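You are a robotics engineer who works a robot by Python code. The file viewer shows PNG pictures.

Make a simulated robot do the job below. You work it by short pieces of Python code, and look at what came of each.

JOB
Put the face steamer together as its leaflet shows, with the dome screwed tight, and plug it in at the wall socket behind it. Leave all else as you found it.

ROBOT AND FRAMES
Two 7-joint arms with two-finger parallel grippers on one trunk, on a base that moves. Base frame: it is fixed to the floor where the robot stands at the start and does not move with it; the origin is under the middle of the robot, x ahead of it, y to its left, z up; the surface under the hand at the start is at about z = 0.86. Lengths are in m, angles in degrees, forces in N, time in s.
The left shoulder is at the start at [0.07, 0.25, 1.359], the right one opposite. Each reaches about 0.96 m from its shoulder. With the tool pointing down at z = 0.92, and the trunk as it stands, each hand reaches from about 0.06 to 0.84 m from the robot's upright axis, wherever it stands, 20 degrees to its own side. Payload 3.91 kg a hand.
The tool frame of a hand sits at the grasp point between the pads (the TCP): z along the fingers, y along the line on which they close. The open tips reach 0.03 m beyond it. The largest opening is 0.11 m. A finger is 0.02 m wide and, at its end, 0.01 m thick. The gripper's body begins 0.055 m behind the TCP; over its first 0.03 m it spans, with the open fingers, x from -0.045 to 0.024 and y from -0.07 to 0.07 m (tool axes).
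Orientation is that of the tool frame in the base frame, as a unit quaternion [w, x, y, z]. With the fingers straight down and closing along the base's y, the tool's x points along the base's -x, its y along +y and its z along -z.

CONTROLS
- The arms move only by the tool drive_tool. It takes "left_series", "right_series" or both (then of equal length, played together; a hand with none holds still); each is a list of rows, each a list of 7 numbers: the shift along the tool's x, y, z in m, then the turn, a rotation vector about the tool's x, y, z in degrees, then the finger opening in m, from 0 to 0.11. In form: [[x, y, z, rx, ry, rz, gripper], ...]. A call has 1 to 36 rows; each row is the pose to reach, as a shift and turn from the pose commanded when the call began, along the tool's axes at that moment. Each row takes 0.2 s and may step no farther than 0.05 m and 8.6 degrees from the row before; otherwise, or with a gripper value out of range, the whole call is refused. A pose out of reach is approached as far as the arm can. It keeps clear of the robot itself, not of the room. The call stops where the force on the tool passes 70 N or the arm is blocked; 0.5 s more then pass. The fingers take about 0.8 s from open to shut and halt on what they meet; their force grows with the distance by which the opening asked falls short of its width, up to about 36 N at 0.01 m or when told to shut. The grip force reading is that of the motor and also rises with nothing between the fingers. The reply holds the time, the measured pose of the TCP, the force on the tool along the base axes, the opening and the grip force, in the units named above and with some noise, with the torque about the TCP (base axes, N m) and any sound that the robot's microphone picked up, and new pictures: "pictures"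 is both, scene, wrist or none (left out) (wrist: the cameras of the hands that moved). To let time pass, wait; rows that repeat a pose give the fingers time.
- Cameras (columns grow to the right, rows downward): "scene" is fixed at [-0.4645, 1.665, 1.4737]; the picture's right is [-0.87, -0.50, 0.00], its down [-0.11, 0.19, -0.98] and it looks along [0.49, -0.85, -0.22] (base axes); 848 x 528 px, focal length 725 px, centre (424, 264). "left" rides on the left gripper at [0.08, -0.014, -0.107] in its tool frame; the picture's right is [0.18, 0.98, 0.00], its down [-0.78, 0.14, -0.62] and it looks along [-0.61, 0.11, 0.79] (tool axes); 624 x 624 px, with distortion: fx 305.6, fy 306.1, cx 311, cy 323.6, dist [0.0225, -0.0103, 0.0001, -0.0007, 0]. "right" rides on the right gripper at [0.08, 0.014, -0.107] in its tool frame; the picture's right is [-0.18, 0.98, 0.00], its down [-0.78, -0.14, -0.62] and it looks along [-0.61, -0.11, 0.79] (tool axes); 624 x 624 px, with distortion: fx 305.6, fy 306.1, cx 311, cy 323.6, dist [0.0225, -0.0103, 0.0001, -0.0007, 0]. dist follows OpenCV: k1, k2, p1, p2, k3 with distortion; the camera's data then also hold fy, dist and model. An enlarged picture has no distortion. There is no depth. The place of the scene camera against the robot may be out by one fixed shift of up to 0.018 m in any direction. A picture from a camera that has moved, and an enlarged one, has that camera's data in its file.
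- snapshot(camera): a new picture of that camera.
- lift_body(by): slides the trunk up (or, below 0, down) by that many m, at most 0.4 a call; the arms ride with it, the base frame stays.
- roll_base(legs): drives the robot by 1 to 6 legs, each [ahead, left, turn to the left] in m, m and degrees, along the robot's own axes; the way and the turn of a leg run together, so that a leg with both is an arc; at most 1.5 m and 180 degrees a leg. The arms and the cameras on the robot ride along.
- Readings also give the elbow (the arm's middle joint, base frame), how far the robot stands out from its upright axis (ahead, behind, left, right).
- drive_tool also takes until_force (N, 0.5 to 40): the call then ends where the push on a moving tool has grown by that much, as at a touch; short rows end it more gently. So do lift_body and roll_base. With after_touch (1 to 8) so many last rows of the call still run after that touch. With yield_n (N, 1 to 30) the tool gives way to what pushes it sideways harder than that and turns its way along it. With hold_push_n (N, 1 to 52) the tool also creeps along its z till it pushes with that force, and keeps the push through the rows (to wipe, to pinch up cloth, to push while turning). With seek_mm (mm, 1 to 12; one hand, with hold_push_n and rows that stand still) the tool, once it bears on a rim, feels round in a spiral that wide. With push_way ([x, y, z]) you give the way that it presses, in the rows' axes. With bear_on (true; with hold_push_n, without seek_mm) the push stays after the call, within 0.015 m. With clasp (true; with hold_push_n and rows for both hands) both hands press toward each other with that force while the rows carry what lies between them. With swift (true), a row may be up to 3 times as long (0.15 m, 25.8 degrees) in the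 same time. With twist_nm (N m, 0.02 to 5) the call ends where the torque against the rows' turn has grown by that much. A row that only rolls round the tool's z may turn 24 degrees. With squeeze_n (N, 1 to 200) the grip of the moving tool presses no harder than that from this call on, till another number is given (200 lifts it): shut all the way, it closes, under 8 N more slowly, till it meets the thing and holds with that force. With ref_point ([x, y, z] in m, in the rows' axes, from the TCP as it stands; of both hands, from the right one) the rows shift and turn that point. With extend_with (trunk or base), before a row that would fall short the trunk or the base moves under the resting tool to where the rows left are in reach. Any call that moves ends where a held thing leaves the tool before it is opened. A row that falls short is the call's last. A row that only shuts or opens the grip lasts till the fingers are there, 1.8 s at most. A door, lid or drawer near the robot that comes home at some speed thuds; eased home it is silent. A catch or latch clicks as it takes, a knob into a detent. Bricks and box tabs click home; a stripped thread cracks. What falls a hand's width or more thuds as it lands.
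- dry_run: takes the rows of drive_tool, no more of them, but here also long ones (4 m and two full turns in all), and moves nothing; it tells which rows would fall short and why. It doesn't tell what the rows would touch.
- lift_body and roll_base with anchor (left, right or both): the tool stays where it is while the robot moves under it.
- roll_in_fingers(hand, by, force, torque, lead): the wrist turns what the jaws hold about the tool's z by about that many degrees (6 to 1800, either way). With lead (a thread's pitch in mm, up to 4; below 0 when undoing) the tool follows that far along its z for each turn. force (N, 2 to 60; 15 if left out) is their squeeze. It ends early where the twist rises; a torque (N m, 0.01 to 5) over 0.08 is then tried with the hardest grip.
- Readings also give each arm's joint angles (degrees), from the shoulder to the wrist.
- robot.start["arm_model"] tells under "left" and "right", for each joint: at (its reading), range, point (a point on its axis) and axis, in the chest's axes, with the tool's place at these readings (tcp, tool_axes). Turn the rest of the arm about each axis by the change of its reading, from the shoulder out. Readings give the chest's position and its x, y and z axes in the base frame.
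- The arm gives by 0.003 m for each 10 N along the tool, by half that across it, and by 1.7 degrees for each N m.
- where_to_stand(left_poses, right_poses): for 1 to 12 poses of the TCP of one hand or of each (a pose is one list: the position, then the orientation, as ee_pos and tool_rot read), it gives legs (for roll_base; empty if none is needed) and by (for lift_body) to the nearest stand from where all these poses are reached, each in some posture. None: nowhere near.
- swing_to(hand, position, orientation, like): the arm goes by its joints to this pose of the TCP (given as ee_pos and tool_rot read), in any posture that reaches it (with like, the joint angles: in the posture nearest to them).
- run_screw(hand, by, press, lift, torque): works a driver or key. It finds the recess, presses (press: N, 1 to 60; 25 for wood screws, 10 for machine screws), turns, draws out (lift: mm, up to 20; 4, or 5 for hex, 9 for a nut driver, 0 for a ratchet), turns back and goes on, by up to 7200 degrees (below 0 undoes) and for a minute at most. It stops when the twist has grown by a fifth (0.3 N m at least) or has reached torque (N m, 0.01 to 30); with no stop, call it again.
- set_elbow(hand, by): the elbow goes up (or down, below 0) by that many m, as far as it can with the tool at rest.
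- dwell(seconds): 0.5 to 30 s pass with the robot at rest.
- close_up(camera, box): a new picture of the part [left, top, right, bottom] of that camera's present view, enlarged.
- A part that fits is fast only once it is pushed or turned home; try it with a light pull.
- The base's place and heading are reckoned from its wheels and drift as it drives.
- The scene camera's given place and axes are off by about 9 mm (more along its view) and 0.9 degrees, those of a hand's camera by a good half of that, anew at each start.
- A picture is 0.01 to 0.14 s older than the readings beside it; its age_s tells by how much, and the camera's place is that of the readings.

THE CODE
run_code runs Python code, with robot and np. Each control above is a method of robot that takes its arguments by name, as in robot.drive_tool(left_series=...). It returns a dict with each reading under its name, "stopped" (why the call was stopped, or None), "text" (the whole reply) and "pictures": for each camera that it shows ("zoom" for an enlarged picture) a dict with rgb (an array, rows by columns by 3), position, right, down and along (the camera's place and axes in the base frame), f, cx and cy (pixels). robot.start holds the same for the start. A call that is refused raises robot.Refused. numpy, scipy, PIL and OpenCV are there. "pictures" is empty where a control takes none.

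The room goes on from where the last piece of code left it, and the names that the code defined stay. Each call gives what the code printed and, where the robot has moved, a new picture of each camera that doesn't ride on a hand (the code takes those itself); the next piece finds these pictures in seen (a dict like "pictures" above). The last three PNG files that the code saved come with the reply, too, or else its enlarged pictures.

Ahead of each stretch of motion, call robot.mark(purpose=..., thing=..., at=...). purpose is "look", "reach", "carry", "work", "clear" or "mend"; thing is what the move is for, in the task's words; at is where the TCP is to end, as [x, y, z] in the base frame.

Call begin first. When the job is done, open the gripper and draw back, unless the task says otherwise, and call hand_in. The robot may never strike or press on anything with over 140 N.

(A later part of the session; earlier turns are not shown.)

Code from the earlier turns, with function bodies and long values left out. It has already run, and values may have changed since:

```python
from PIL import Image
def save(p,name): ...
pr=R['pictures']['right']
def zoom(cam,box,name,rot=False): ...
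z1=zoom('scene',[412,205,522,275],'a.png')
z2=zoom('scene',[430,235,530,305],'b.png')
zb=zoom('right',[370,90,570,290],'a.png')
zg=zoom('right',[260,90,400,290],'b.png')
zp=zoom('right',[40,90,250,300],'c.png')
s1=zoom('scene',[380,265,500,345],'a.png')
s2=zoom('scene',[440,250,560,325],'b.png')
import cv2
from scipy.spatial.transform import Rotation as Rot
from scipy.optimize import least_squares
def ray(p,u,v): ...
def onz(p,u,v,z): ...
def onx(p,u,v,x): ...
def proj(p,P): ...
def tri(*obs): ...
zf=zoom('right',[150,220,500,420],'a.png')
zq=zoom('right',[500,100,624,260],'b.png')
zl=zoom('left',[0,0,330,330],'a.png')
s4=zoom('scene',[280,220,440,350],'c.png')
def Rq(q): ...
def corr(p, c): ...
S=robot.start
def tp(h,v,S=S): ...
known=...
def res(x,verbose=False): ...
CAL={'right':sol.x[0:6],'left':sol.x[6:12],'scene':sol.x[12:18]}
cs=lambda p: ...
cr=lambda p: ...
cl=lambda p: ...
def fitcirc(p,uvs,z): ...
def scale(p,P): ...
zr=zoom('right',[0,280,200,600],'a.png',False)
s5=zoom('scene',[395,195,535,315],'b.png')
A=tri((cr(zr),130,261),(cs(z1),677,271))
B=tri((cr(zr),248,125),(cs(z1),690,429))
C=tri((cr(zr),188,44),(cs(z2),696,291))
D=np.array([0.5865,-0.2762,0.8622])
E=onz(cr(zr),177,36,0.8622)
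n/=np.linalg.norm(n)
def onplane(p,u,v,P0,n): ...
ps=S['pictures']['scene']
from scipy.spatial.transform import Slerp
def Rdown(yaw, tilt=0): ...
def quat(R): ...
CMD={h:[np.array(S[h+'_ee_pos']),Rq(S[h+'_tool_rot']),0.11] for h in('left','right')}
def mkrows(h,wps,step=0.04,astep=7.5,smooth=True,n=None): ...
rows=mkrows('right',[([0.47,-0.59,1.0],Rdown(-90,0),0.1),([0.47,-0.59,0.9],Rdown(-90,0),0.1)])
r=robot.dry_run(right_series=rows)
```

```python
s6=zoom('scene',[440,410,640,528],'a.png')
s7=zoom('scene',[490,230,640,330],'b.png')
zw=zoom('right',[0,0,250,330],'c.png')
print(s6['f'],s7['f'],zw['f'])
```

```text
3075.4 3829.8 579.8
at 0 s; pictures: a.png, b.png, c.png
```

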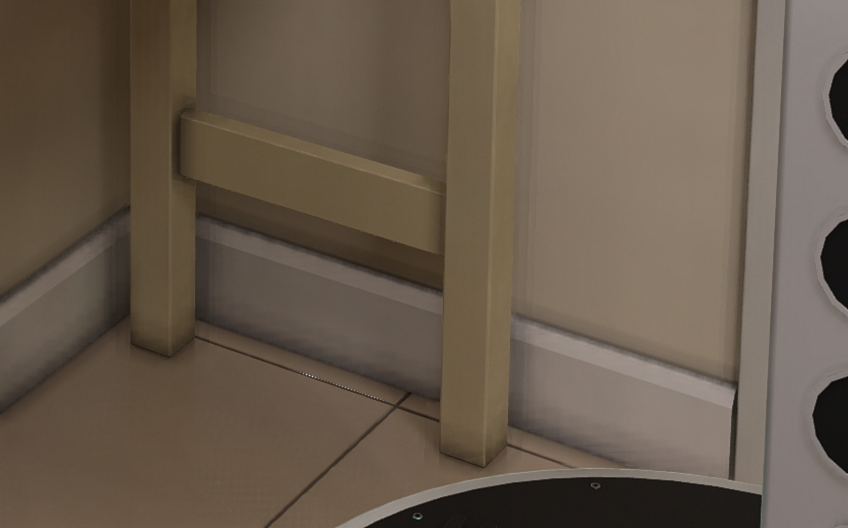

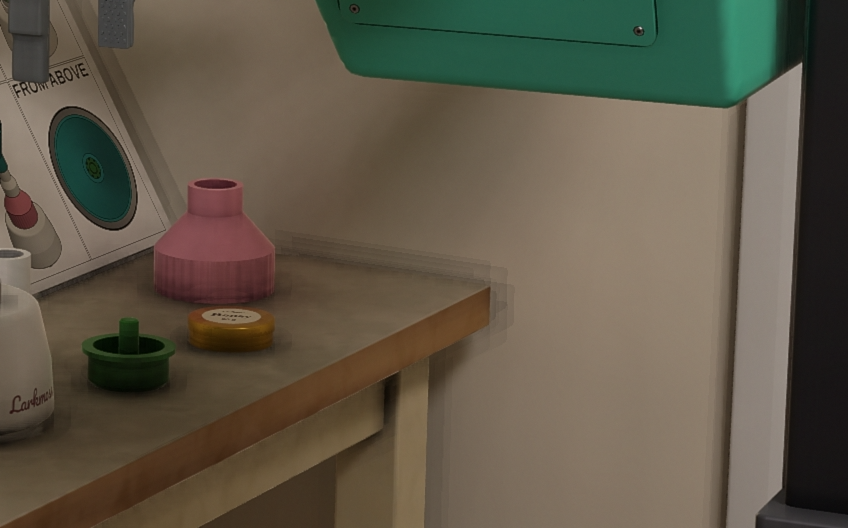

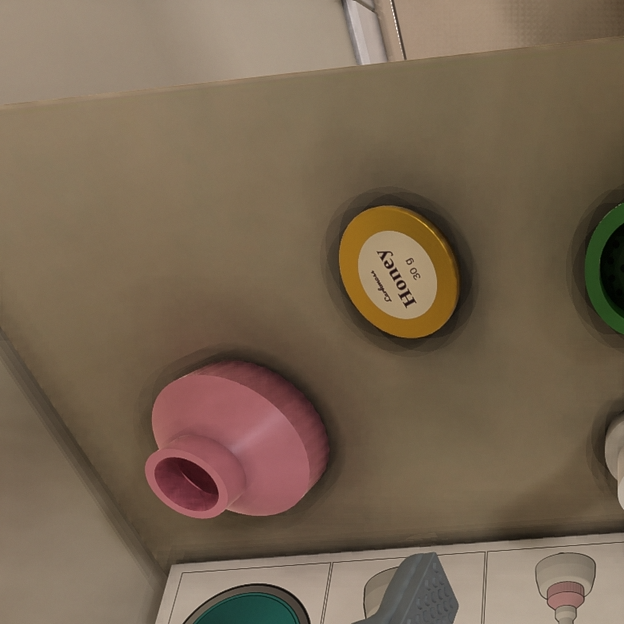

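```python
for uv in [(198,320),(410,393),(510,428),(620,467),(2,412),(128,318)]: print('floor',onz(cs(s6),*uv,0.0))
print('corner',onz(cs(s7),490,288,0.86))
for uv in [(2,330),(160,565),(2,106),(620,38)]: print(onz(cr(zw),*uv,0.86))
for uv in [(343,2),(360,62),(372,2),(388,60)]: print('skirt',onz(cr(zw),*uv,0.1),onz(cr(zw),*uv,0.0))
AM=S['arm_model']
def fk(h,q,st):
    m=AM[h]; R=np.eye(3); t=np.zeros(3); pts=[]
    for i in range(7):
        a=np.array(m['axis'][i]); a=a/np.linalg.norm(a); p=np.array(m['point'][i])
        pts.append(R@p+t)
        Ri=Rot.from_rotvec(a*np.radians(q[i]-m['at'][i])).as_matrix()
        t=R@(p-Ri@p)+t; R=R@Ri
    Cx=np.array(st['chest axes']).T; c=np.array(st['chest position'])
    return Cx@(R@np.array(m['tcp'])+t)+c, Cx@R@np.array(m['tool_axes']).T, np.array([Cx@p+c for p in pts])
print(fk('right',S['right_joint angles'],S))
def ik(h,P,R,q0,st,elbow=None,w=0.002):
    rg=np.array(AM[h]['range'])
    def f(q):
        p,Rr,pts=fk(h,q,st)
        r=list((p-P)*100)+list(Rot.from_matrix(R.T@Rr).as_rotvec()*30)+list((q-q0)*w)
        if elbow is not None: r+=list((pts[3]-elbow)*2)
        return r
    s=least_squares(f,np.clip(q0,rg[:,0]+.1,rg[:,1]-.1),bounds=(rg[:,0],rg[:,1]))
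    p,Rr,pts=fk(h,s.x,st)
    return s.x,np.linalg.norm(p-P),pts
q0=np.array(S['right_joint angles'])
for P,R in (([0.69,-0.222,0.94],Rdown(-92,10)),([0.47,-0.59,0.9],Rdown(-90)),([0.43,-0.36,0.91],Rdown(-90))):
    q,e,pts=ik('right',np.array(P),R,q0,S); print(q.round(0),e,pts[3],pts[5])
```

```text
floor [ 0.6842 -0.7347  0.    ]
floor [ 0.46   -0.7084  0.    ]
floor [ 0.3609 -0.6959  0.    ]
floor [ 0.2564 -0.682   0.    ]
floor [ 0.7677 -0.5032  0.    ]
floor [ 0.744  -0.7063  0.    ]
corner [ 0.3125 -0.6755  0.86  ]
[ 0.3988 -0.6939  0.86  ]
[ 0.5432 -0.7087  0.86  ]
[ 0.3232 -0.6221  0.86  ]
[ 0.3507 -0.3604  0.86  ]
skirt [ 0.1614 -0.6914  0.1   ] [ 0.1404 -0.7211  0.    ]
skirt [ 0.2188 -0.6952  0.1   ] [ 0.2031 -0.7253  0.    ]
skirt [ 0.1683 -0.6541  0.1   ] [ 0.1479 -0.6805  0.    ]
skirt [ 0.2239 -0.6568  0.1   ] [ 0.2086 -0.6833  0.    ]
(array([ 0.4708, -0.3777,  1.0785]), array([[-1.    , -0.001 ,  0.0024],
       [-0.001 ,  1.    , -0.0002],
       [-0.0024, -0.0003, -1.    ]]), array([[ 0.0704, -0.1742,  1.3581],
       [ 0.0704, -0.2498,  1.3582],
       [ 0.0987, -0.3585,  1.316 ],
       [ 0.184 , -0.6072,  1.2176],
       [ 0.2847, -0.5429,  1.2296],
       [ 0.4704, -0.3776,  1.2685],
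       [ 0.4705, -0.3777,  1.2135]]))
[  48.   18.  -45.   67. -146.  100.  -59.] 7.4082958137153446e-06 [ 0.364  -0.3622  1.11  ] [ 0.6911 -0.189   1.1271]
[  11.   68.  -29.   86. -112.   73.  -83.] 3.398721154408048e-06 [ 0.1188 -0.6168  1.2052] [ 0.47 -0.59  1.09]
[   5.   50.  -24.  114. -133.   93.  -57.] 4.718120692908348e-06 [ 0.1116 -0.5496  1.0958] [ 0.4299 -0.36    1.1   ]
at 0 s; pictures: none, as the robot has not moved
```

```python
LAST={'st':S}
def brief(r,hs=('left','right')):
    print('t',r['t'],'stopped',r['stopped'])
    for h in hs:
        if h+'_ee_pos' in r:
            print(h,'pos',r[h+'_ee_pos'],'rot',r[h+'_tool_rot'],'F',r[h+'_ft_force'],'M',r[h+'_moment'],'w',r[h+'_width'],'g',r[h+'_gripper_force'],'\n   q',r[h+'_joint angles'],'elbow',r[h+'_elbow'])
    ex={k:v for k,v in r.items() if not k.startswith(('left_','right_')) and k not in('text','pictures','t','stopped','chest axes')}
    print(ex)
def go(left=None,right=None,step=0.04,astep=7.5,hold=0,pictures='none',n=None,**kw):
    W={h:w for h,w in(('left',left),('right',right)) if w}
    N=n or max(len(mkrows(h,w,step,astep)) for h,w in W.items())
    rows={h+'_series':mkrows(h,w,step,astep,n=N) for h,w in W.items()}
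    for k in rows: rows[k]+= [rows[k][-1]]*hold
    r=robot.drive_tool(**rows,pictures=pictures,**kw)
    for h,w in W.items():
        if r['stopped'] is None and not any(k in kw for k in('hold_push_n','yield_n')):
            CMD[h]=[np.array(w[-1][0],float),w[-1][1],w[-1][2]]
        else:
            CMD[h]=[np.array(r[h+'_ee_pos']),Rq(r[h+'_tool_rot']),w[-1][2]]
    LAST['st']=r
    brief(r,tuple(W)); return r
Rc=Rdown(-92,10)
robot.mark(purpose='reach',thing='steel cup',at=[0.69,-0.225,0.94])
r=go(right=[([0.59,-0.245,1.06],Rdown(-65,7),0.10),([0.688,-0.212,1.0],Rc,0.09)])
st1=r
p1=robot.snapshot(camera='right')['pictures']['right']; save(p1,'a.png')
s8=zoom('scene',[350,180,490,330],'b.png')
```

```text
t 4.0 stopped None
right pos [0.6888, -0.213, 1.0011] rot [0.063, 0.716, 0.693, -0.063] F [0.0, 0.1, -0.4] M [-0.02, -0.02, 0.03] w 0.0903 g 0.0 
   q [58.2, 25.1, -60.5, 73.9, -129.5, 101.2, -49.3] elbow [0.3889, -0.404, 1.1726]
{"right joints allow a turn about the tool's z of": [240.0, -130.0], 'trunk travel left (down, up)': [-0.794, 0.146], 'robot x, y, heading': [0.0004, 0.0029, 0.0], 'stands out': [0.749, 0.29, 0.538, 0.491], 'chest position': [0.0062, -0.0008, 1.3578]}
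at 4 s; pictures: scene, a.png, b.png
```

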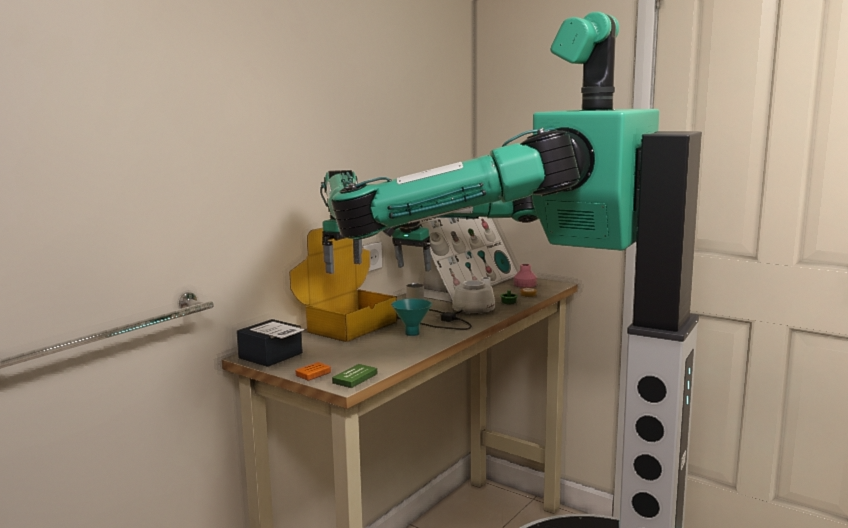

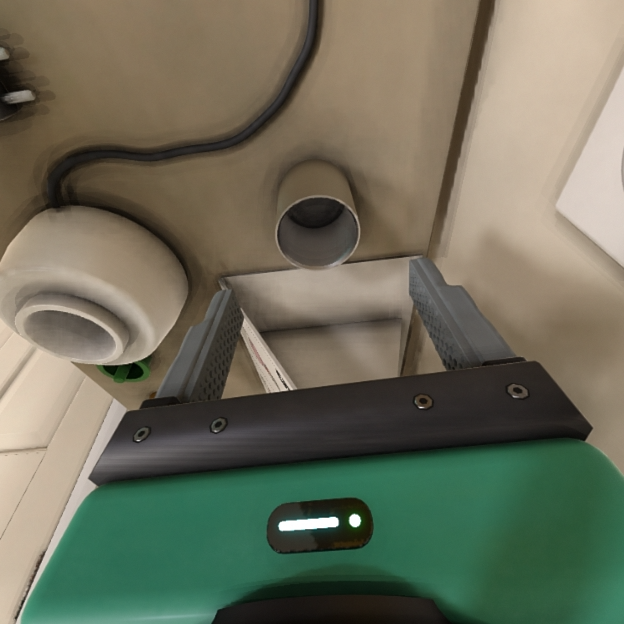

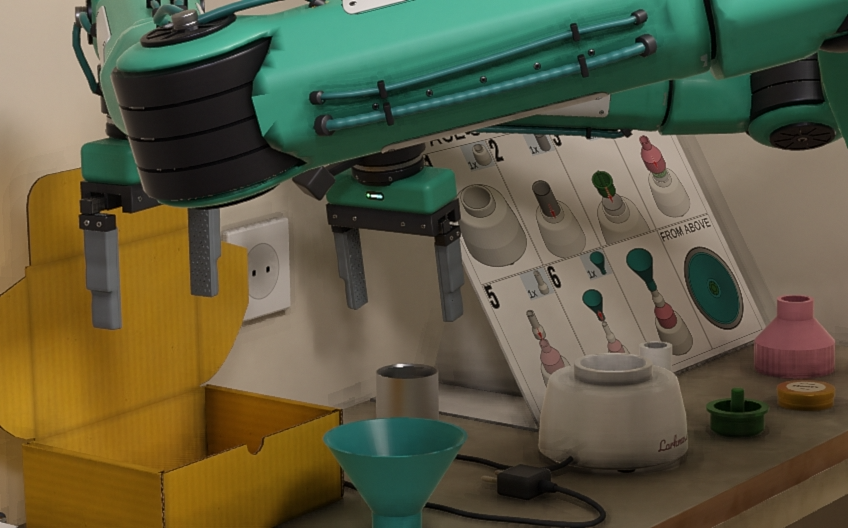

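```python
y1=zoom('right',[255,150,385,280],'a.png')
y2=zoom('right',[0,190,200,390],'b.png')
s9=zoom('scene',[410,205,530,295],'c.png')
```

```text
at 4 s; pictures: a.png, b.png, c.png
```

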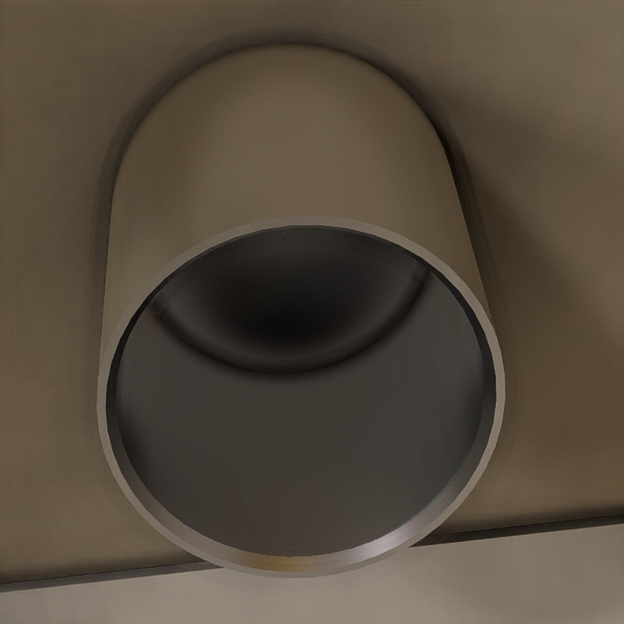

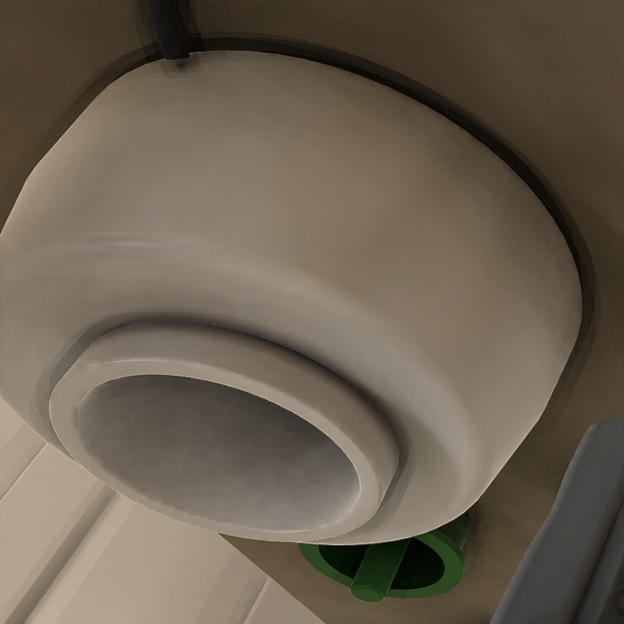

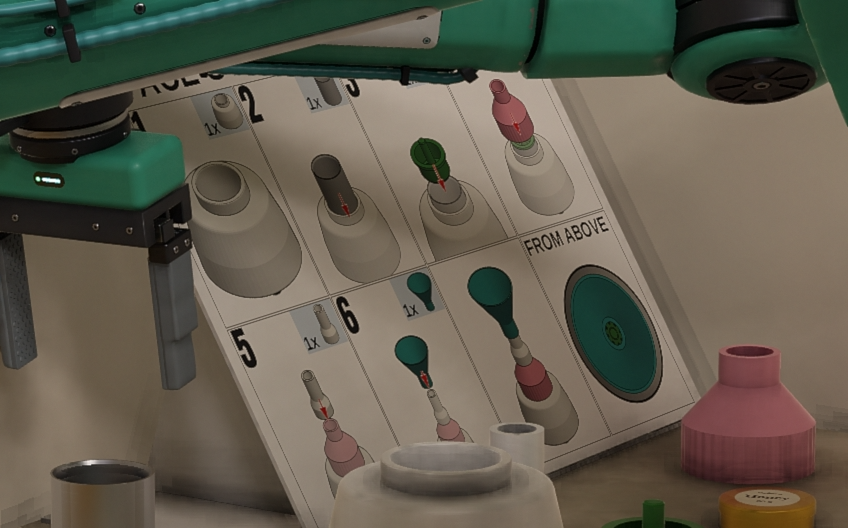

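```python
from scipy.ndimage import map_coordinates, gaussian_filter
TH=np.linspace(0,2*np.pi,361)
def circ3(c,th=TH): return np.c_[c[0]+c[3]*np.cos(th),c[1]+c[3]*np.sin(th),np.full(len(th),c[2])]
def cdist(p,c,uvs):
    Q=proj(p,circ3(c)); uvs=np.array(uvs,float)
    d=np.linalg.norm(uvs[:,None]-Q[None,:-1],axis=2); i=d.argmin(1)
    t=Q[(i+1)%360]-Q[(i-1)%360]; t/=np.linalg.norm(t,axis=1)[:,None]
    e=uvs-Q[i]; return e[:,0]*t[:,1]-e[:,1]*t[:,0]
def snap(p,uvs,c,w=4):
    # move hand-picked points to the strongest edge along the circle's normal
    g=gaussian_filter(p['rgb'].astype(float),(1,1,0)); Q=proj(p,circ3(c)); out=[]
    for uv in np.array(uvs,float):
        i=np.linalg.norm(Q[:-1]-uv,axis=1).argmin(); t=Q[(i+1)%360]-Q[(i-1)%360]; t/=np.linalg.norm(t); nn=np.array([t[1],-t[0]])
        s=np.arange(-w,w+.01,.25); xy=uv+s[:,None]*nn
        v=np.array([map_coordinates(g[...,k],[xy[:,1],xy[:,0]],order=1,mode='nearest') for k in range(3)])
        gr=np.linalg.norm(np.gradient(v,axis=1),axis=0); out.append(xy[gr.argmax()])
    return np.array(out)
def overlay(p,circs,name,pts=None,cal=None):
    im=np.ascontiguousarray(p['rgb']).copy()
    for c in circs:
        Q=proj(p,circ3(c))
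        for q in Q[::4]: cv2.circle(im,(int(round(q[0]*16)),int(round(q[1]*16))),14,(255,255,0),-1,cv2.LINE_AA,4)
    if pts is not None:
        for q in proj(p,pts): cv2.circle(im,(int(round(q[0]*16)),int(round(q[1]*16))),32,(255,0,0),-1,cv2.LINE_AA,4)
    Image.fromarray(im).save(name)
KEY={'r':'right','l':'left','s':'scene'}
CIR={'cup_top':([0.69,-0.225,0.918,0.0278],[('r',y1,[(97,400),(305,216),(505,390),(290,577),(150,282),(450,270),(150,520),(450,515)]),('s',s1,[(203,136),(319,133),(261,121),(261,149)])]),
'cup_bot':([0.69,-0.225,0.86,0.027],[('r',y1,[(280,43),(200,67),(370,65),(430,125),(145,115)])]),
'bore':([0.497,-0.2474,0.94,0.029],[('r',zb,[(244,420),(390,277),(290,319),(258,475),(330,290),(258,365)]),('r',y2,[(150,375),(250,395),(330,440),(361,490),(100,385),(200,379)])]),
'collar':([0.497,-0.2474,0.94,0.034],[('r',zb,[(505,345),(320,520),(455,458),(240,490),(390,505)]),('r',y2,[(49,410),(140,501),(290,541),(75,456),(215,530)]),('s',s2,[(161,234),(316,232),(238,213)])])}
for n,(c,obs) in CIR.items():
    CIR[n]=(c,[(k,p,snap(corr(p,CAL[KEY[k]]),uv,c,4 if k=='r' else 2)) for k,p,uv in obs])
pts.pop('collar',None)
pts['knob'].append(('r',y2,(369,593)))
pts['leaf']=[('r',zf,(478,231)),('s',s1,(505,245))]
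known=[k for k in known if not(k[0]=='l' and k[2]==(87,321))]
known+=[('s',s9,(165,388),tp('right',[.01,-.045,.03],st1))][:0]
def BA(verbose=True):
    names=list(pts); cn=list(CIR)
    def res(x,vb=False):
        C={'r':x[0:6],'l':x[6:12],'s':x[12:18]}; r=[]
        for k,sg in (('r',(.003,.005)),('l',(.003,.005)),('s',(.012,.012))):
            r+=list(C[k][:3]/sg[0])+list(C[k][3:]/sg[1])
        for k,p,uv,P in known:
            e=(proj(corr(p,C[k]),P)[0]-uv); r+=list(e/4)
        for i,n in enumerate(names):
            P=x[18+3*i:21+3*i]
            for k,p,uv in pts[n]:
                e=(proj(corr(p,C[k]),P)[0]-uv); r+=list(e/(6 if n=='leaf' else 2))
                if vb and np.abs(e).max()>2.5: print(n,k,e)
            if n in('bFLb','bFRb'): r.append((P[2]-0.86)/0.003)
            if vb: print(n,P)
        o=18+3*len(names); cc={n:x[o+4*i:o+4*i+4] for i,n in enumerate(cn)}
        for n in cn:
            for k,p,uv in CIR[n][1]:
                e=cdist(corr(p,C[k]),cc[n],uv); r+=list(e/2.5)
                if vb: print('  ',n,k,e.round(1))
            if vb: print(n,cc[n])
        for a,b,idx in TIES: r+=list((cc[a][idx]-cc[b][idx])/0.0002)
        for a,i,v,sg in FIX: r.append((cc[a][i]-v)/sg)
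        return np.array(r)
    x0=np.r_[CAL['right'],CAL['left'],CAL['scene'],np.concatenate([tri(*[(corr(p,CAL[KEY[k]]),*uv) for k,p,uv in pts[n]])[0] for n in names]),np.concatenate([CIR[n][0] for n in cn])]
    sol=least_squares(res,x0,x_scale=0.001,loss='soft_l1'); res(sol.x,verbose); print(sol.x[:18].reshape(3,6),sol.cost)
    CAL.update({'right':sol.x[0:6],'left':sol.x[6:12],'scene':sol.x[12:18]})
    o=18+3*len(names)
    for i,n in enumerate(cn): CIR[n]=(sol.x[o+4*i:o+4*i+4],CIR[n][1])
    return {n:sol.x[18+3*i:21+3*i] for i,n in enumerate(names)}
TIES=[('cup_top','cup_bot',[0,1]),('bore','collar',[0,1,2])]
FIX=[('cup_bot',2,0.861,0.002)]
PT=BA()
overlay(cr(y1),[CIR['cup_top'][0],CIR['cup_bot'][0]],'a.png')
overlay(cr(y2),[CIR['bore'][0],CIR['collar'][0]],'b.png')
overlay(cs(s1),[CIR[k][0] for k in CIR],'c.png')
```

```text
Traceback (most recent call last):
  File "code17", line 33, in <module>
    pts.pop('collar',None)
    ^^^^^^^
AttributeError: 'numpy.ndarray' object has no attribute 'pop'. Did you mean: 'ptp'?
at 4 s; pictures: none, as the robot has not moved
```

```python
PTS={
'knob':[('r',zg,(302,173)),('s',s2,(488,286)),('r',y2,(369,593))],
'neck':[('r',zg,(304,531)),('s',s2,(324,198))],
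'dome':[('r',zp,(122,492)),('s',s2,(603,104))],
'honey':[('r',zp,(458,159)),('s',s2,(625,280))],
'pin1':[('r',zq,(378,452)),('s',s1,(428,324))],
'pin2':[('r',zq,(452,447)),('s',s1,(402,336))],
'bFLt':[('l',zl,(594,400)),('s',s4,(366,382))],
'bFLb':[('l',zl,(593,353)),('s',s4,(369,494))],
'bFRt':[('l',zl,(54,237)),('s',s4,(573,310))],
'bFRb':[('l',zl,(167,224)),('s',s4,(574,412))],
'lA':[('r',zr,(130,261)),('s',z1,(677,271))],
'lB':[('r',zr,(248,125)),('s',z1,(690,429))],
'leaf':[('r',zf,(478,231)),('s',s1,(505,245))]}
known=[k for k in known if not(k[0]=='l' and k[2]==(87,321))]
def BA(verbose=True):
    names=list(PTS); cn=list(CIR)
    def res(x,vb=False):
        C={'r':x[0:6],'l':x[6:12],'s':x[12:18]}; r=[]
        for k,sg in (('r',(.003,.005)),('l',(.003,.005)),('s',(.012,.012))):
            r+=list(C[k][:3]/sg[0])+list(C[k][3:]/sg[1])
        for k,p,uv,P in known:
            e=(proj(corr(p,C[k]),P)[0]-uv); r+=list(e/4)
        for i,n in enumerate(names):
            P=x[18+3*i:21+3*i]
            for k,p,uv in PTS[n]:
                e=(proj(corr(p,C[k]),P)[0]-uv); r+=list(e/(6 if n=='leaf' else 2))
                if vb and np.abs(e).max()>2.5: print(n,k,e)
            if n in('bFLb','bFRb'): r.append((P[2]-0.86)/0.003)
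            if vb: print(n,P)
        o=18+3*len(names); cc={n:x[o+4*i:o+4*i+4] for i,n in enumerate(cn)}
        for n in cn:
            for k,p,uv in CIR[n][1]:
                e=cdist(corr(p,C[k]),cc[n],uv); r+=list(e/2.5)
                if vb: print('  ',n,k,e.round(1))
            if vb: print(n,cc[n])
        for a,b,idx in TIES: r+=list((cc[a][idx]-cc[b][idx])/0.0002)
        for a,i,v,sg in FIX: r.append((cc[a][i]-v)/sg)
        return np.array(r)
    x0=np.r_[CAL['right'],CAL['left'],CAL['scene'],np.concatenate([tri(*[(corr(p,CAL[KEY[k]]),*uv) for k,p,uv in PTS[n]])[0] for n in names]),np.concatenate([CIR[n][0] for n in cn])]
    sol=least_squares(res,x0,x_scale=0.001,loss='soft_l1',max_nfev=40); res(sol.x,verbose); print(sol.x[:18].reshape(3,6),sol.cost)
    CAL.update({'right':sol.x[0:6],'left':sol.x[6:12],'scene':sol.x[12:18]})
    o=18+3*len(names)
    for i,n in enumerate(cn): CIR[n]=(sol.x[o+4*i:o+4*i+4],CIR[n][1])
    return {n:sol.x[18+3*i:21+3*i] for i,n in enumerate(names)}
TIES=[('cup_top','cup_bot',[0,1]),('bore','collar',[0,1,2])]
FIX=[('cup_bot',2,0.861,0.002)]
PT=BA()
overlay(cr(y1),[CIR['cup_top'][0],CIR['cup_bot'][0]],'a.png')
overlay(cr(y2),[CIR['bore'][0],CIR['collar'][0]],'b.png')
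overlay(cs(s1),[CIR[k][0] for k in CIR],'c.png')
```

```text
knob [ 0.4307 -0.3636  0.8975]
neck [ 0.518  -0.3773  0.9253]
dome [ 0.4715 -0.5928  0.9306]
honey [ 0.4115 -0.4768  0.8761]
pin1 [ 0.543  -0.1223  0.8691]
pin2 [ 0.5455 -0.1031  0.8683]
bFLt [0.654  0.1927 0.9372]
bFLb [0.6536 0.1932 0.8605]
bFRt [ 0.6308 -0.0222  0.9365]
bFRb [ 0.6322 -0.0225  0.8607]
lA [ 0.6115 -0.6934  0.985 ]
lB [ 0.5787 -0.6379  0.9213]
leaf [ 0.5868 -0.2765  0.8618]
   cup_top r [-0.5  0.6 -0.1 -0.8 -0.7 -0.2  5.3 -0.4]
   cup_top s [ 0.7 -0.7 -0.5  0.3]
cup_top [ 0.6894 -0.2213  0.9169  0.0275]
   cup_bot r [ 1.4 -0.8  0.   0.1 -0.6]
cup_bot [ 0.6894 -0.2213  0.8614  0.0272]
   bore r [-0.  -0.1 -0.5  1.2 -0.5  0.5]
   bore r [ 0.1 -0.2 -0.9 -0.2  0.3 -0.1]
bore [ 0.4966 -0.2481  0.9403  0.0287]
   collar r [ 0.5  0.3  0.3 -0.3  0. ]
   collar r [ 0.4 -0.  -0.3 -2.2  0.5]
   collar s [-1.1  1.7 -1.9]
collar [ 0.4966 -0.2482  0.9403  0.0339]
[[-0.004  -0.0018 -0.0042  0.0025 -0.004   0.0017]
 [ 0.0042 -0.0018 -0.005   0.0009  0.0007  0.0004]
 [-0.001  -0.0043 -0.008   0.0039 -0.0137  0.0137]] 11.42584817697986
at 4 s; pictures: a.png, b.png, c.png
```

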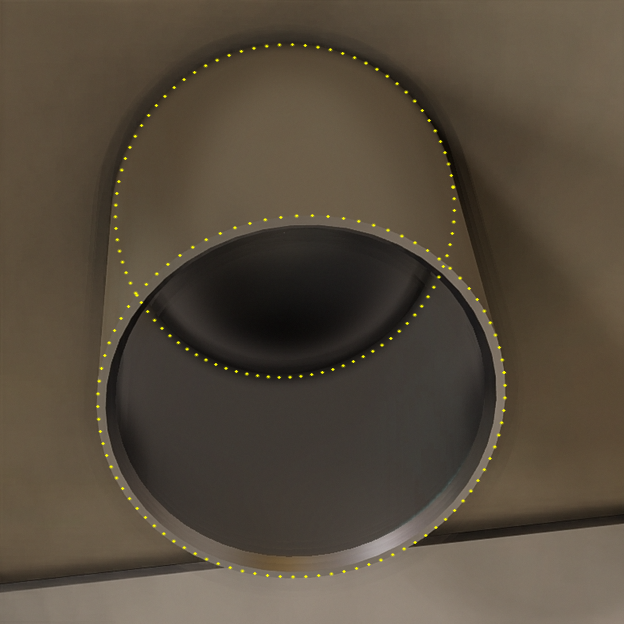

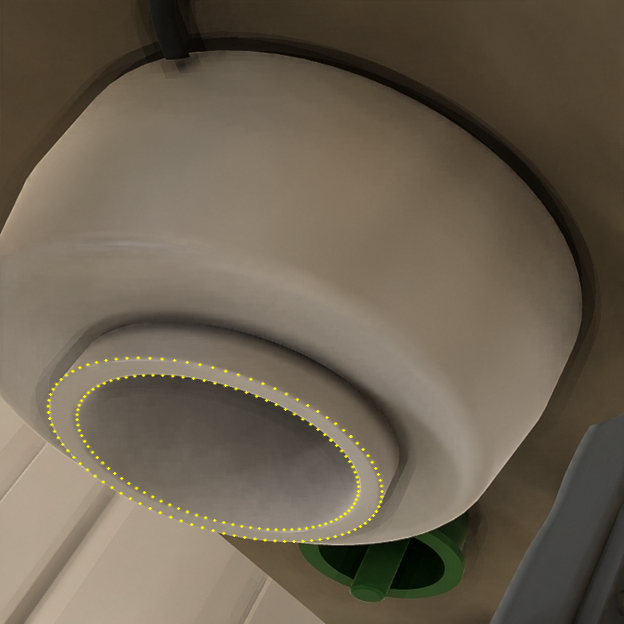

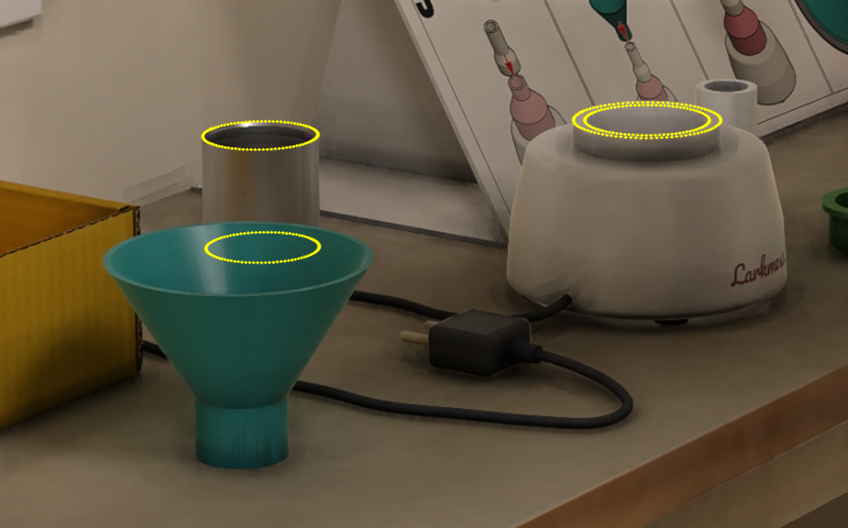

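```python
cupc=np.array([0.6894,-0.2213,0.9115])
Pg=cupc-Rc[:,2]*0.0245
print(Pg)
robot.mark(purpose='reach',thing='steel cup',at=list(map(float,Pg)))
r=go(right=[(Pg+[0,0.001,0.025],Rc,0.078),(Pg,Rc,0.072)],step=0.025)
r=go(right=[(Pg,Rc,0.0)],squeeze_n=25)
st2=r
y3=zoom('right',[200,170,460,430],'a.png')
s10=zoom('scene',[370,230,490,320],'b.png')
```

```text
[ 0.6895 -0.217   0.9356]
t 5.1 stopped None
right pos [0.6876, -0.2181, 0.9358] rot [0.061, 0.716, 0.693, -0.064] F [0.3, 0.2, -0.1] M [0.03, 0.02, 0.01] w 0.0723 g 0.0 
   q [55.0, 23.8, -62.9, 68.3, -131.4, 94.2, -50.8] elbow [0.383, -0.3946, 1.1528]
{"right joints allow a turn about the tool's z of": [240.0, -130.0], 'trunk travel left (down, up)': [-0.794, 0.146], 'robot x, y, heading': [0.0004, 0.0029, 0.0], 'stands out': [0.746, 0.29, 0.538, 0.482], 'chest position': [0.0063, -0.0007, 1.3578]}
t 6.1 stopped None
right pos [0.6877, -0.218, 0.9359] rot [0.062, 0.716, 0.693, -0.064] F [0.2, -0.5, -0.6] M [-0.03, 0.02, -0.01] w 0.0546 g 24.3 
   q [55.1, 23.8, -62.9, 68.3, -131.3, 94.1, -50.8] elbow [0.383, -0.3946, 1.1528]
{"right joints allow a turn about the tool's z of": [240.0, -130.0], 'trunk travel left (down, up)': [-0.794, 0.146], 'robot x, y, heading': [0.0004, 0.0029, 0.0], 'stands out': [0.746, 0.29, 0.538, 0.482], 'chest position': [0.0063, -0.0008, 1.3578]}
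at 6 s; pictures: scene, a.png, b.png
```

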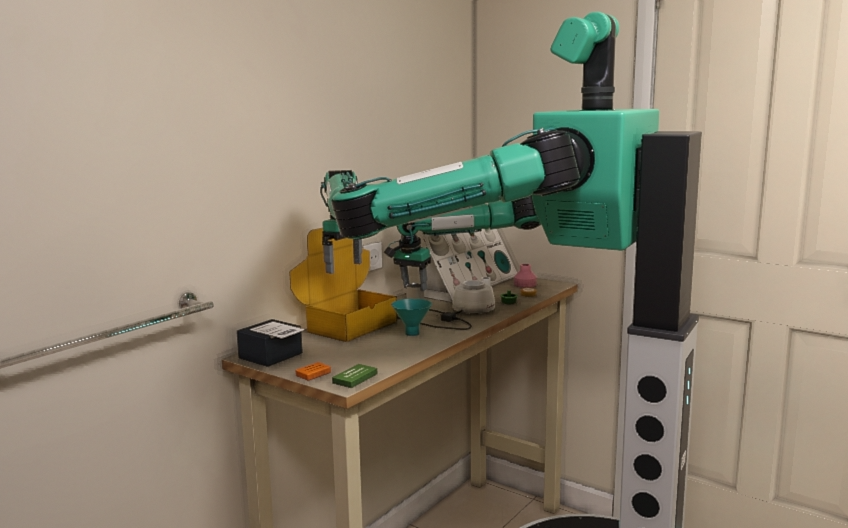

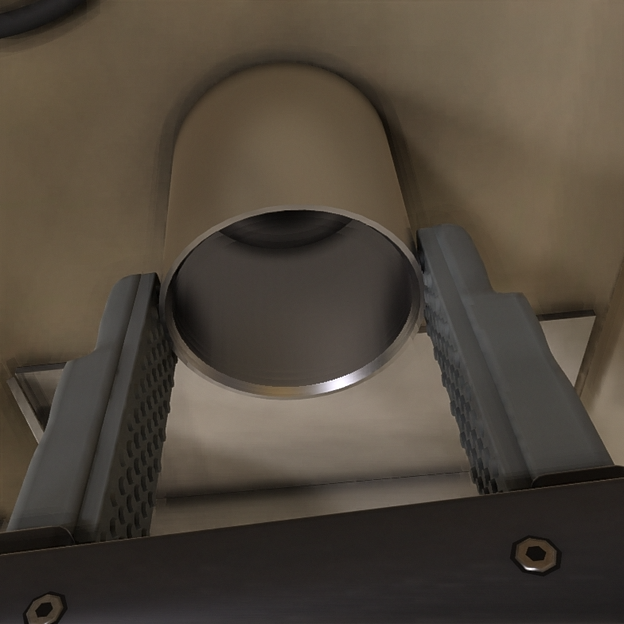

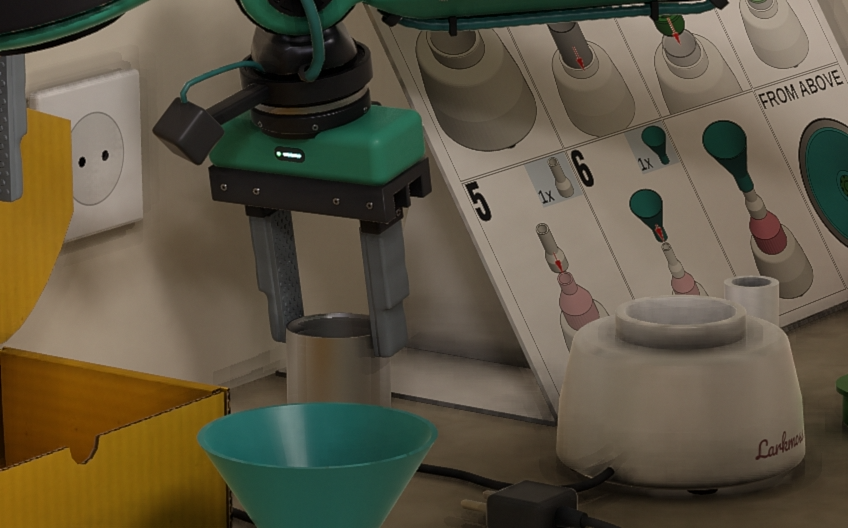

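```python
def fit_circle(p,uvs,c0,free=(0,1),w=4,ret=False):
    c0=np.array(c0,float); uv=snap(p,uvs,c0,w) if w else np.array(uvs,float); free=list(free)
    def f(x):
        c=c0.copy(); c[free]=x; return cdist(p,c,uv)
    s=least_squares(f,c0[free],x_scale=0.001,loss='soft_l1'); c=c0.copy(); c[free]=s.x
    print('  fit',c,'res',s.fun.round(1)); return c
c=fit_circle(cr(y3),[(160,305),(300,206),(425,295),(285,399),(200,238),(390,232),(200,372),(380,368)],CIR['cup_top'][0],(0,1,2))
off=c[:3]-np.array(st2['right_ee_pos']); print(off)
Pb=np.array([0.4966,-0.2482,0.9403])
Ph=np.array([Pb[0]-off[0],Pb[1]-off[1],0.9359+0.0803+0.012])
robot.mark(purpose='carry',thing='steel cup',at=[float(Ph[0]),float(Ph[1]),0.972])
r=go(right=[(Pg+[-0.003,0.004,0.05],Rc,0),([0.63,-0.22,1.04],Rc,0),(Ph+[0.03,0.003,0.014],Rc,0),(Ph,Rc,0)],step=0.032)
st3=r
y4=zoom('right',[200,110,440,350],'a.png')
s11=zoom('scene',[420,230,530,320],'b.png')
```

```text
fit [ 0.6886 -0.2232  0.9163  0.0275] res [-4.   0.6 -1.1 -0.7  0.4 -0.   1.7  2.8]
[ 0.0009 -0.0052 -0.0196]
t 8.4 stopped None
right pos [0.4957, -0.2449, 1.0272] rot [0.061, 0.716, 0.693, -0.064] F [-0.5, -0.4, 0.3] M [-0.01, -0.02, 0.03] w 0.0546 g 24.4 
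   q [56.8, 47.6, -72.1, 115.0, -117.3, 101.5, -25.1] elbow [0.3137, -0.533, 1.2086]
{"right joints allow a turn about the tool's z of": [200.0, -150.0], 'trunk travel left (down, up)': [-0.794, 0.146], 'robot x, y, heading': [0.0004, 0.0029, 0.0], 'stands out': [0.712, 0.29, 0.537, 0.61], 'chest position': [0.0045, -0.0005, 1.3597]}
at 8 s; pictures: scene, a.png, b.png
```

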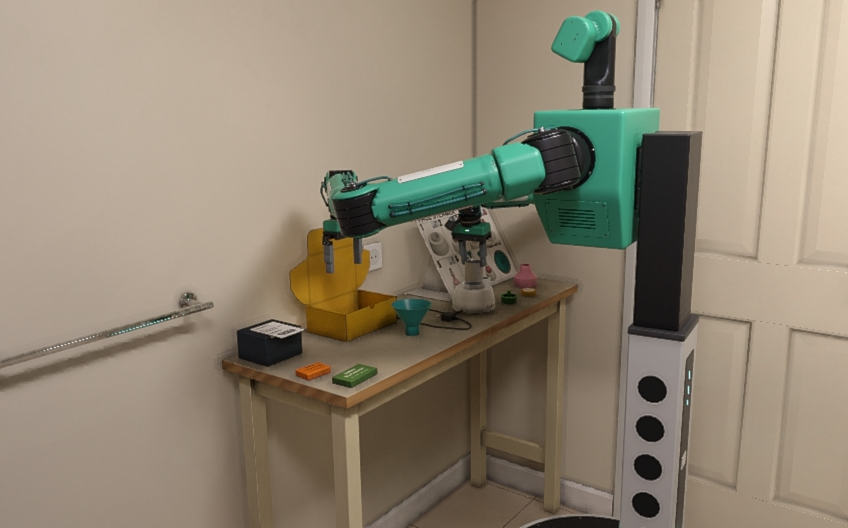

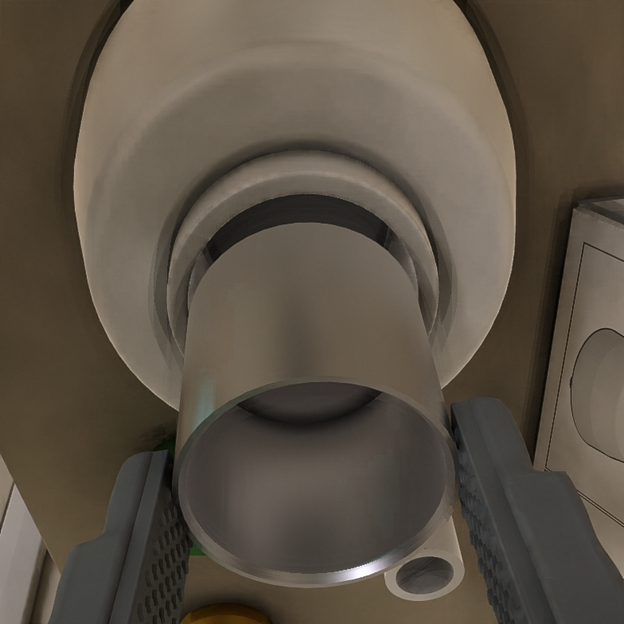

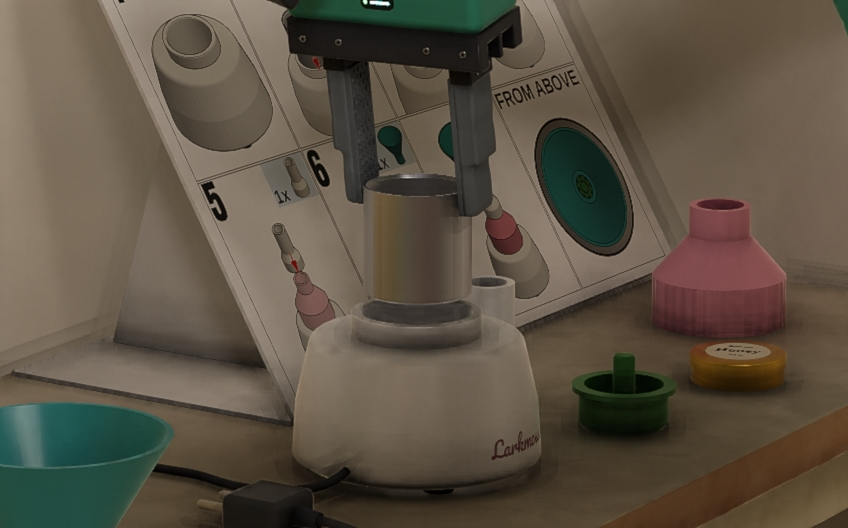

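```python
p=cr(y4)
ct=fit_circle(p,[(172,485),(315,381),(457,478),(320,587),(220,411),(410,402),(220,555),(410,553)],[0.4966,-0.249,1.0075,0.0275],(0,1,2),w=3)
cb=fit_circle(p,[(305,222),(250,236),(360,233),(210,268),(400,266)],[0.4966,-0.249,ct[2]-0.0555,0.0272],(0,1),w=3)
bo=fit_circle(p,[(305,194),(250,207),(355,205),(212,238),(390,228)],CIR['bore'][0],(0,1),w=3)
bo2=fit_circle(p,[(305,194),(250,207),(355,205),(212,238),(390,228)],CIR['bore'][0],(0,1,2),w=3)
overlay(p,[ct,cb,bo,np.r_[bo[:3],0.0339]],'a.png')
overlay(cs(s11),[ct,cb,bo,np.r_[bo[:3],0.0339]],'b.png')
```

```text
fit [ 0.496  -0.25    1.0079  0.0275] res [-0.2  1.8 -0.4 -1.7 -1.2  0.   4.5  0.5]
  fit [ 0.4969 -0.2482  0.9524  0.0272] res [ 1.1  0.2  0.1 -1.4 -1.1]
  fit [ 0.497  -0.249   0.9403  0.0287] res [-0.2  0.3  0.3 -0.2 -0.2]
  fit [ 0.4971 -0.2486  0.9413  0.0287] res [-0.4  0.2  0.3 -0.1 -0.1]
at 8 s; pictures: a.png, b.png
```

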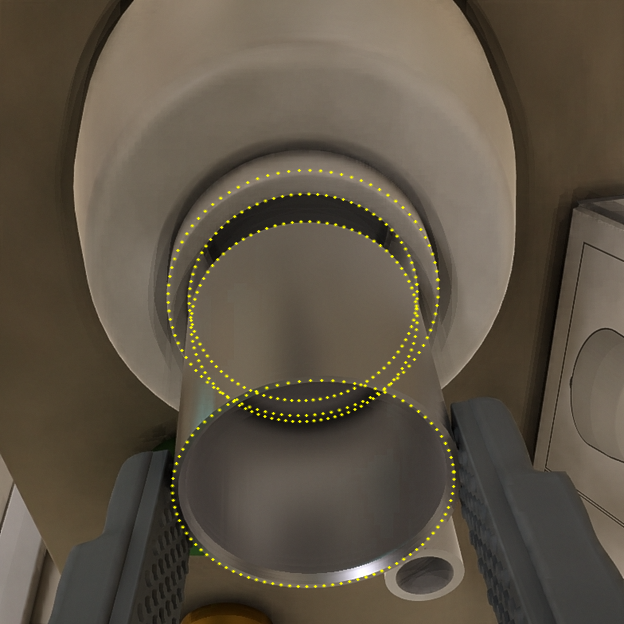

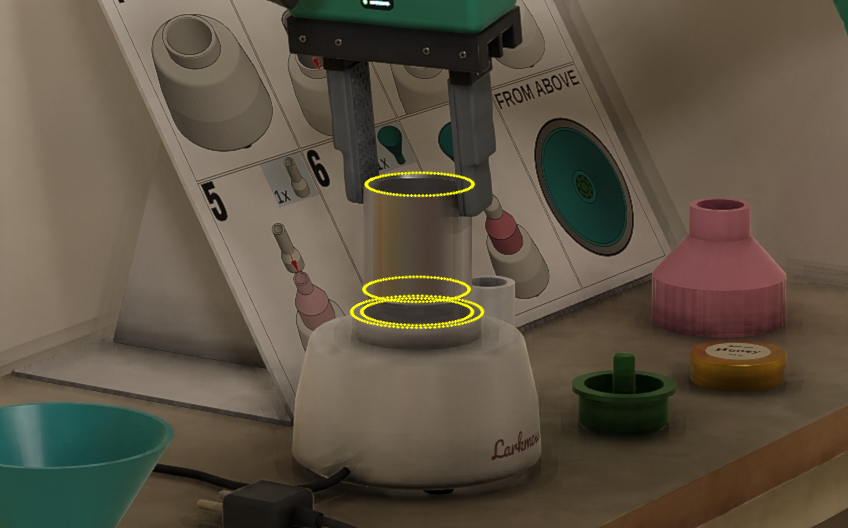

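```python
P=CMD['right'][0]
r=go(right=[(P+[0.0002,0,-0.015],Rc,0),(P+[0.0004,0.0006,-0.0545],Rc,0)],step=0.01,until_force=4)
s12=zoom('scene',[420,240,530,320],'b.png')
```

```text
t 10.8 stopped stopped in row 6 (right hand): the force on the tool changed by as much as was asked; the commanded pose now lies on the row's line, as far along as the tool got
right pos [0.4957, -0.2419, 0.991] rot [0.062, 0.716, 0.693, -0.065] F [-0.8, -1.8, -0.1] M [-0.08, 0.02, 0.01] w 0.0546 g 24.3 
   q [54.2, 46.6, -74.1, 112.4, -120.8, 98.1, -25.7] elbow [0.3068, -0.5285, 1.196]
{"right joints allow a turn about the tool's z of": [210.0, -150.0], 'trunk travel left (down, up)': [-0.795, 0.145], 'robot x, y, heading': [0.0004, 0.0029, 0.0], 'stands out': [0.712, 0.29, 0.537, 0.605], 'chest position': [0.0047, -0.0006, 1.3597], 'stopped in row 6 (right hand)': "the force on the tool changed by as much as was asked; the commanded pose now lies on the row's line, as far along as the tool got"}
at 11 s; pictures: scene, b.png
```

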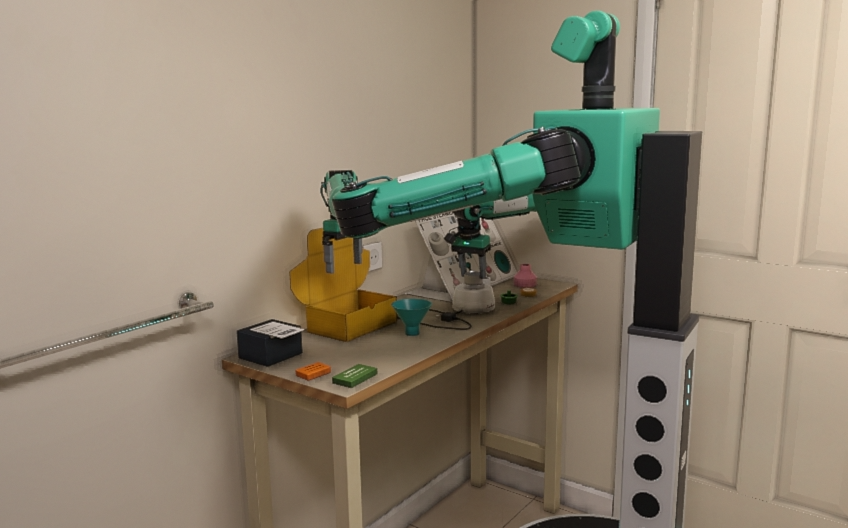

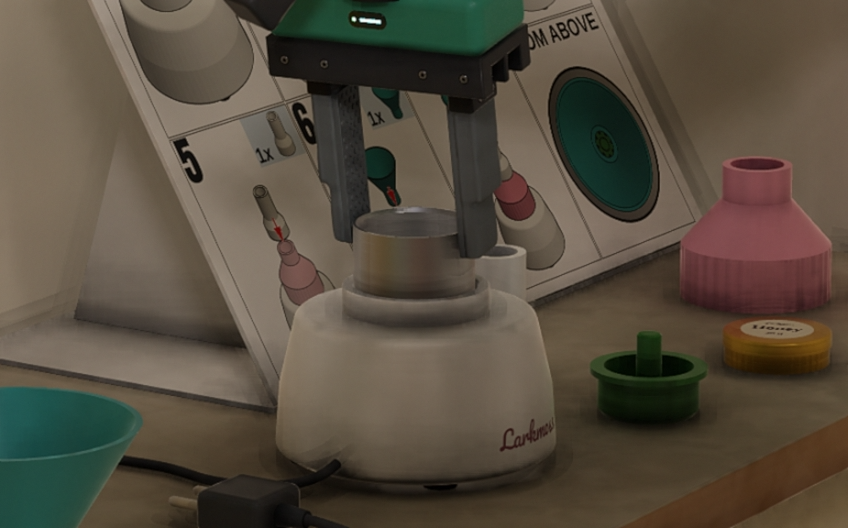

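```python
P=CMD['right'][0]
r=go(right=[(P+[0.0,-0.002,-0.004],Rc,0),(P+[0.0,-0.0022,-0.018],Rc,0)],step=0.006,until_force=6)
s12=zoom('scene',[420,240,530,320],'b.png')
```

```text
t 12.4 stopped stopped in row 4 (right hand): the force on the tool changed by as much as was asked; the commanded pose now lies on the row's line, as far along as the tool got
right pos [0.495, -0.2431, 0.9735] rot [0.058, 0.717, 0.693, -0.06] F [-0.7, 1.1, 2.8] M [0.11, -0.12, 0.08] w 0.0543 g 23.8 
   q [52.8, 46.9, -74.7, 111.4, -122.1, 95.7, -26.3] elbow [0.3033, -0.5273, 1.1891]
{"right joints allow a turn about the tool's z of": [210.0, -150.0], 'trunk travel left (down, up)': [-0.795, 0.145], 'robot x, y, heading': [0.0004, 0.0029, 0.0], 'stands out': [0.712, 0.29, 0.537, 0.606], 'chest position': [0.005, -0.0002, 1.3597], 'stopped in row 4 (right hand)': "the force on the tool changed by as much as was asked; the commanded pose now lies on the row's line, as far along as the tool got"}
at 12 s; pictures: scene, b.png
```

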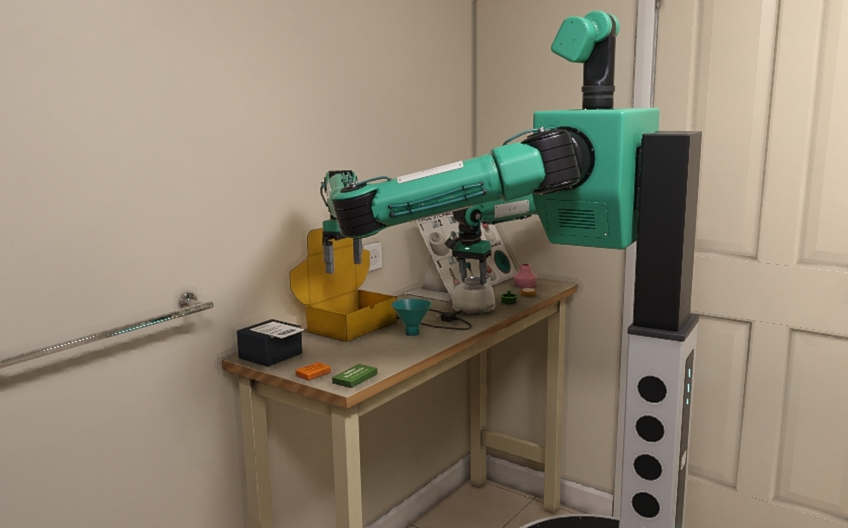

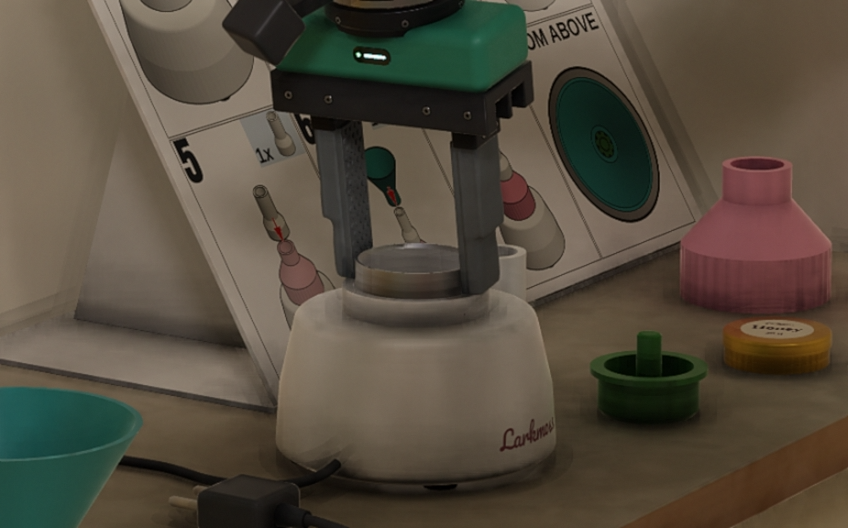

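```python
P=CMD['right'][0]
robot.mark(purpose='clear',thing='steel cup',at=[float(P[0]),float(P[1]),1.005])
r=go(right=[(P,CMD['right'][1],0.068)])
r=go(right=[(P+[-0.003,0,0.032],CMD['right'][1],0.068)],step=0.032)
st4=r
s12=zoom('scene',[420,240,530,320],'b.png')
y5=zoom('right',[200,130,440,370],'a.png')
```

```text
t 13.4 stopped None
right pos [0.4946, -0.2433, 0.9736] rot [0.057, 0.717, 0.692, -0.061] F [0.2, -0.6, 0.9] M [0.02, 0.02, -0.02] w 0.0685 g 0.0 
   q [52.8, 46.9, -74.7, 111.5, -122.1, 95.7, -26.3] elbow [0.3033, -0.5273, 1.1891]
{"right joints allow a turn about the tool's z of": [210.0, -150.0], 'trunk travel left (down, up)': [-0.795, 0.145], 'robot x, y, heading': [0.0004, 0.0029, 0.0], 'stands out': [0.712, 0.29, 0.537, 0.606], 'chest position': [0.0049, -0.0002, 1.3597]}
t 14.2 stopped None
right pos [0.4916, -0.2457, 1.0055] rot [0.057, 0.717, 0.693, -0.06] F [-0.3, 0.7, -0.1] M [-0.02, 0.03, 0.03] w 0.0685 g 0.0 
   q [54.8, 48.0, -73.1, 114.5, -119.3, 98.7, -25.4] elbow [0.3062, -0.5343, 1.2008]
{"right joints allow a turn about the tool's z of": [210.0, -150.0], 'trunk travel left (down, up)': [-0.795, 0.145], 'robot x, y, heading': [0.0004, 0.0029, 0.0], 'stands out': [0.712, 0.29, 0.537, 0.612], 'chest position': [0.0048, -0.0002, 1.3597]}
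at 14 s; pictures: scene, b.png, a.png
```

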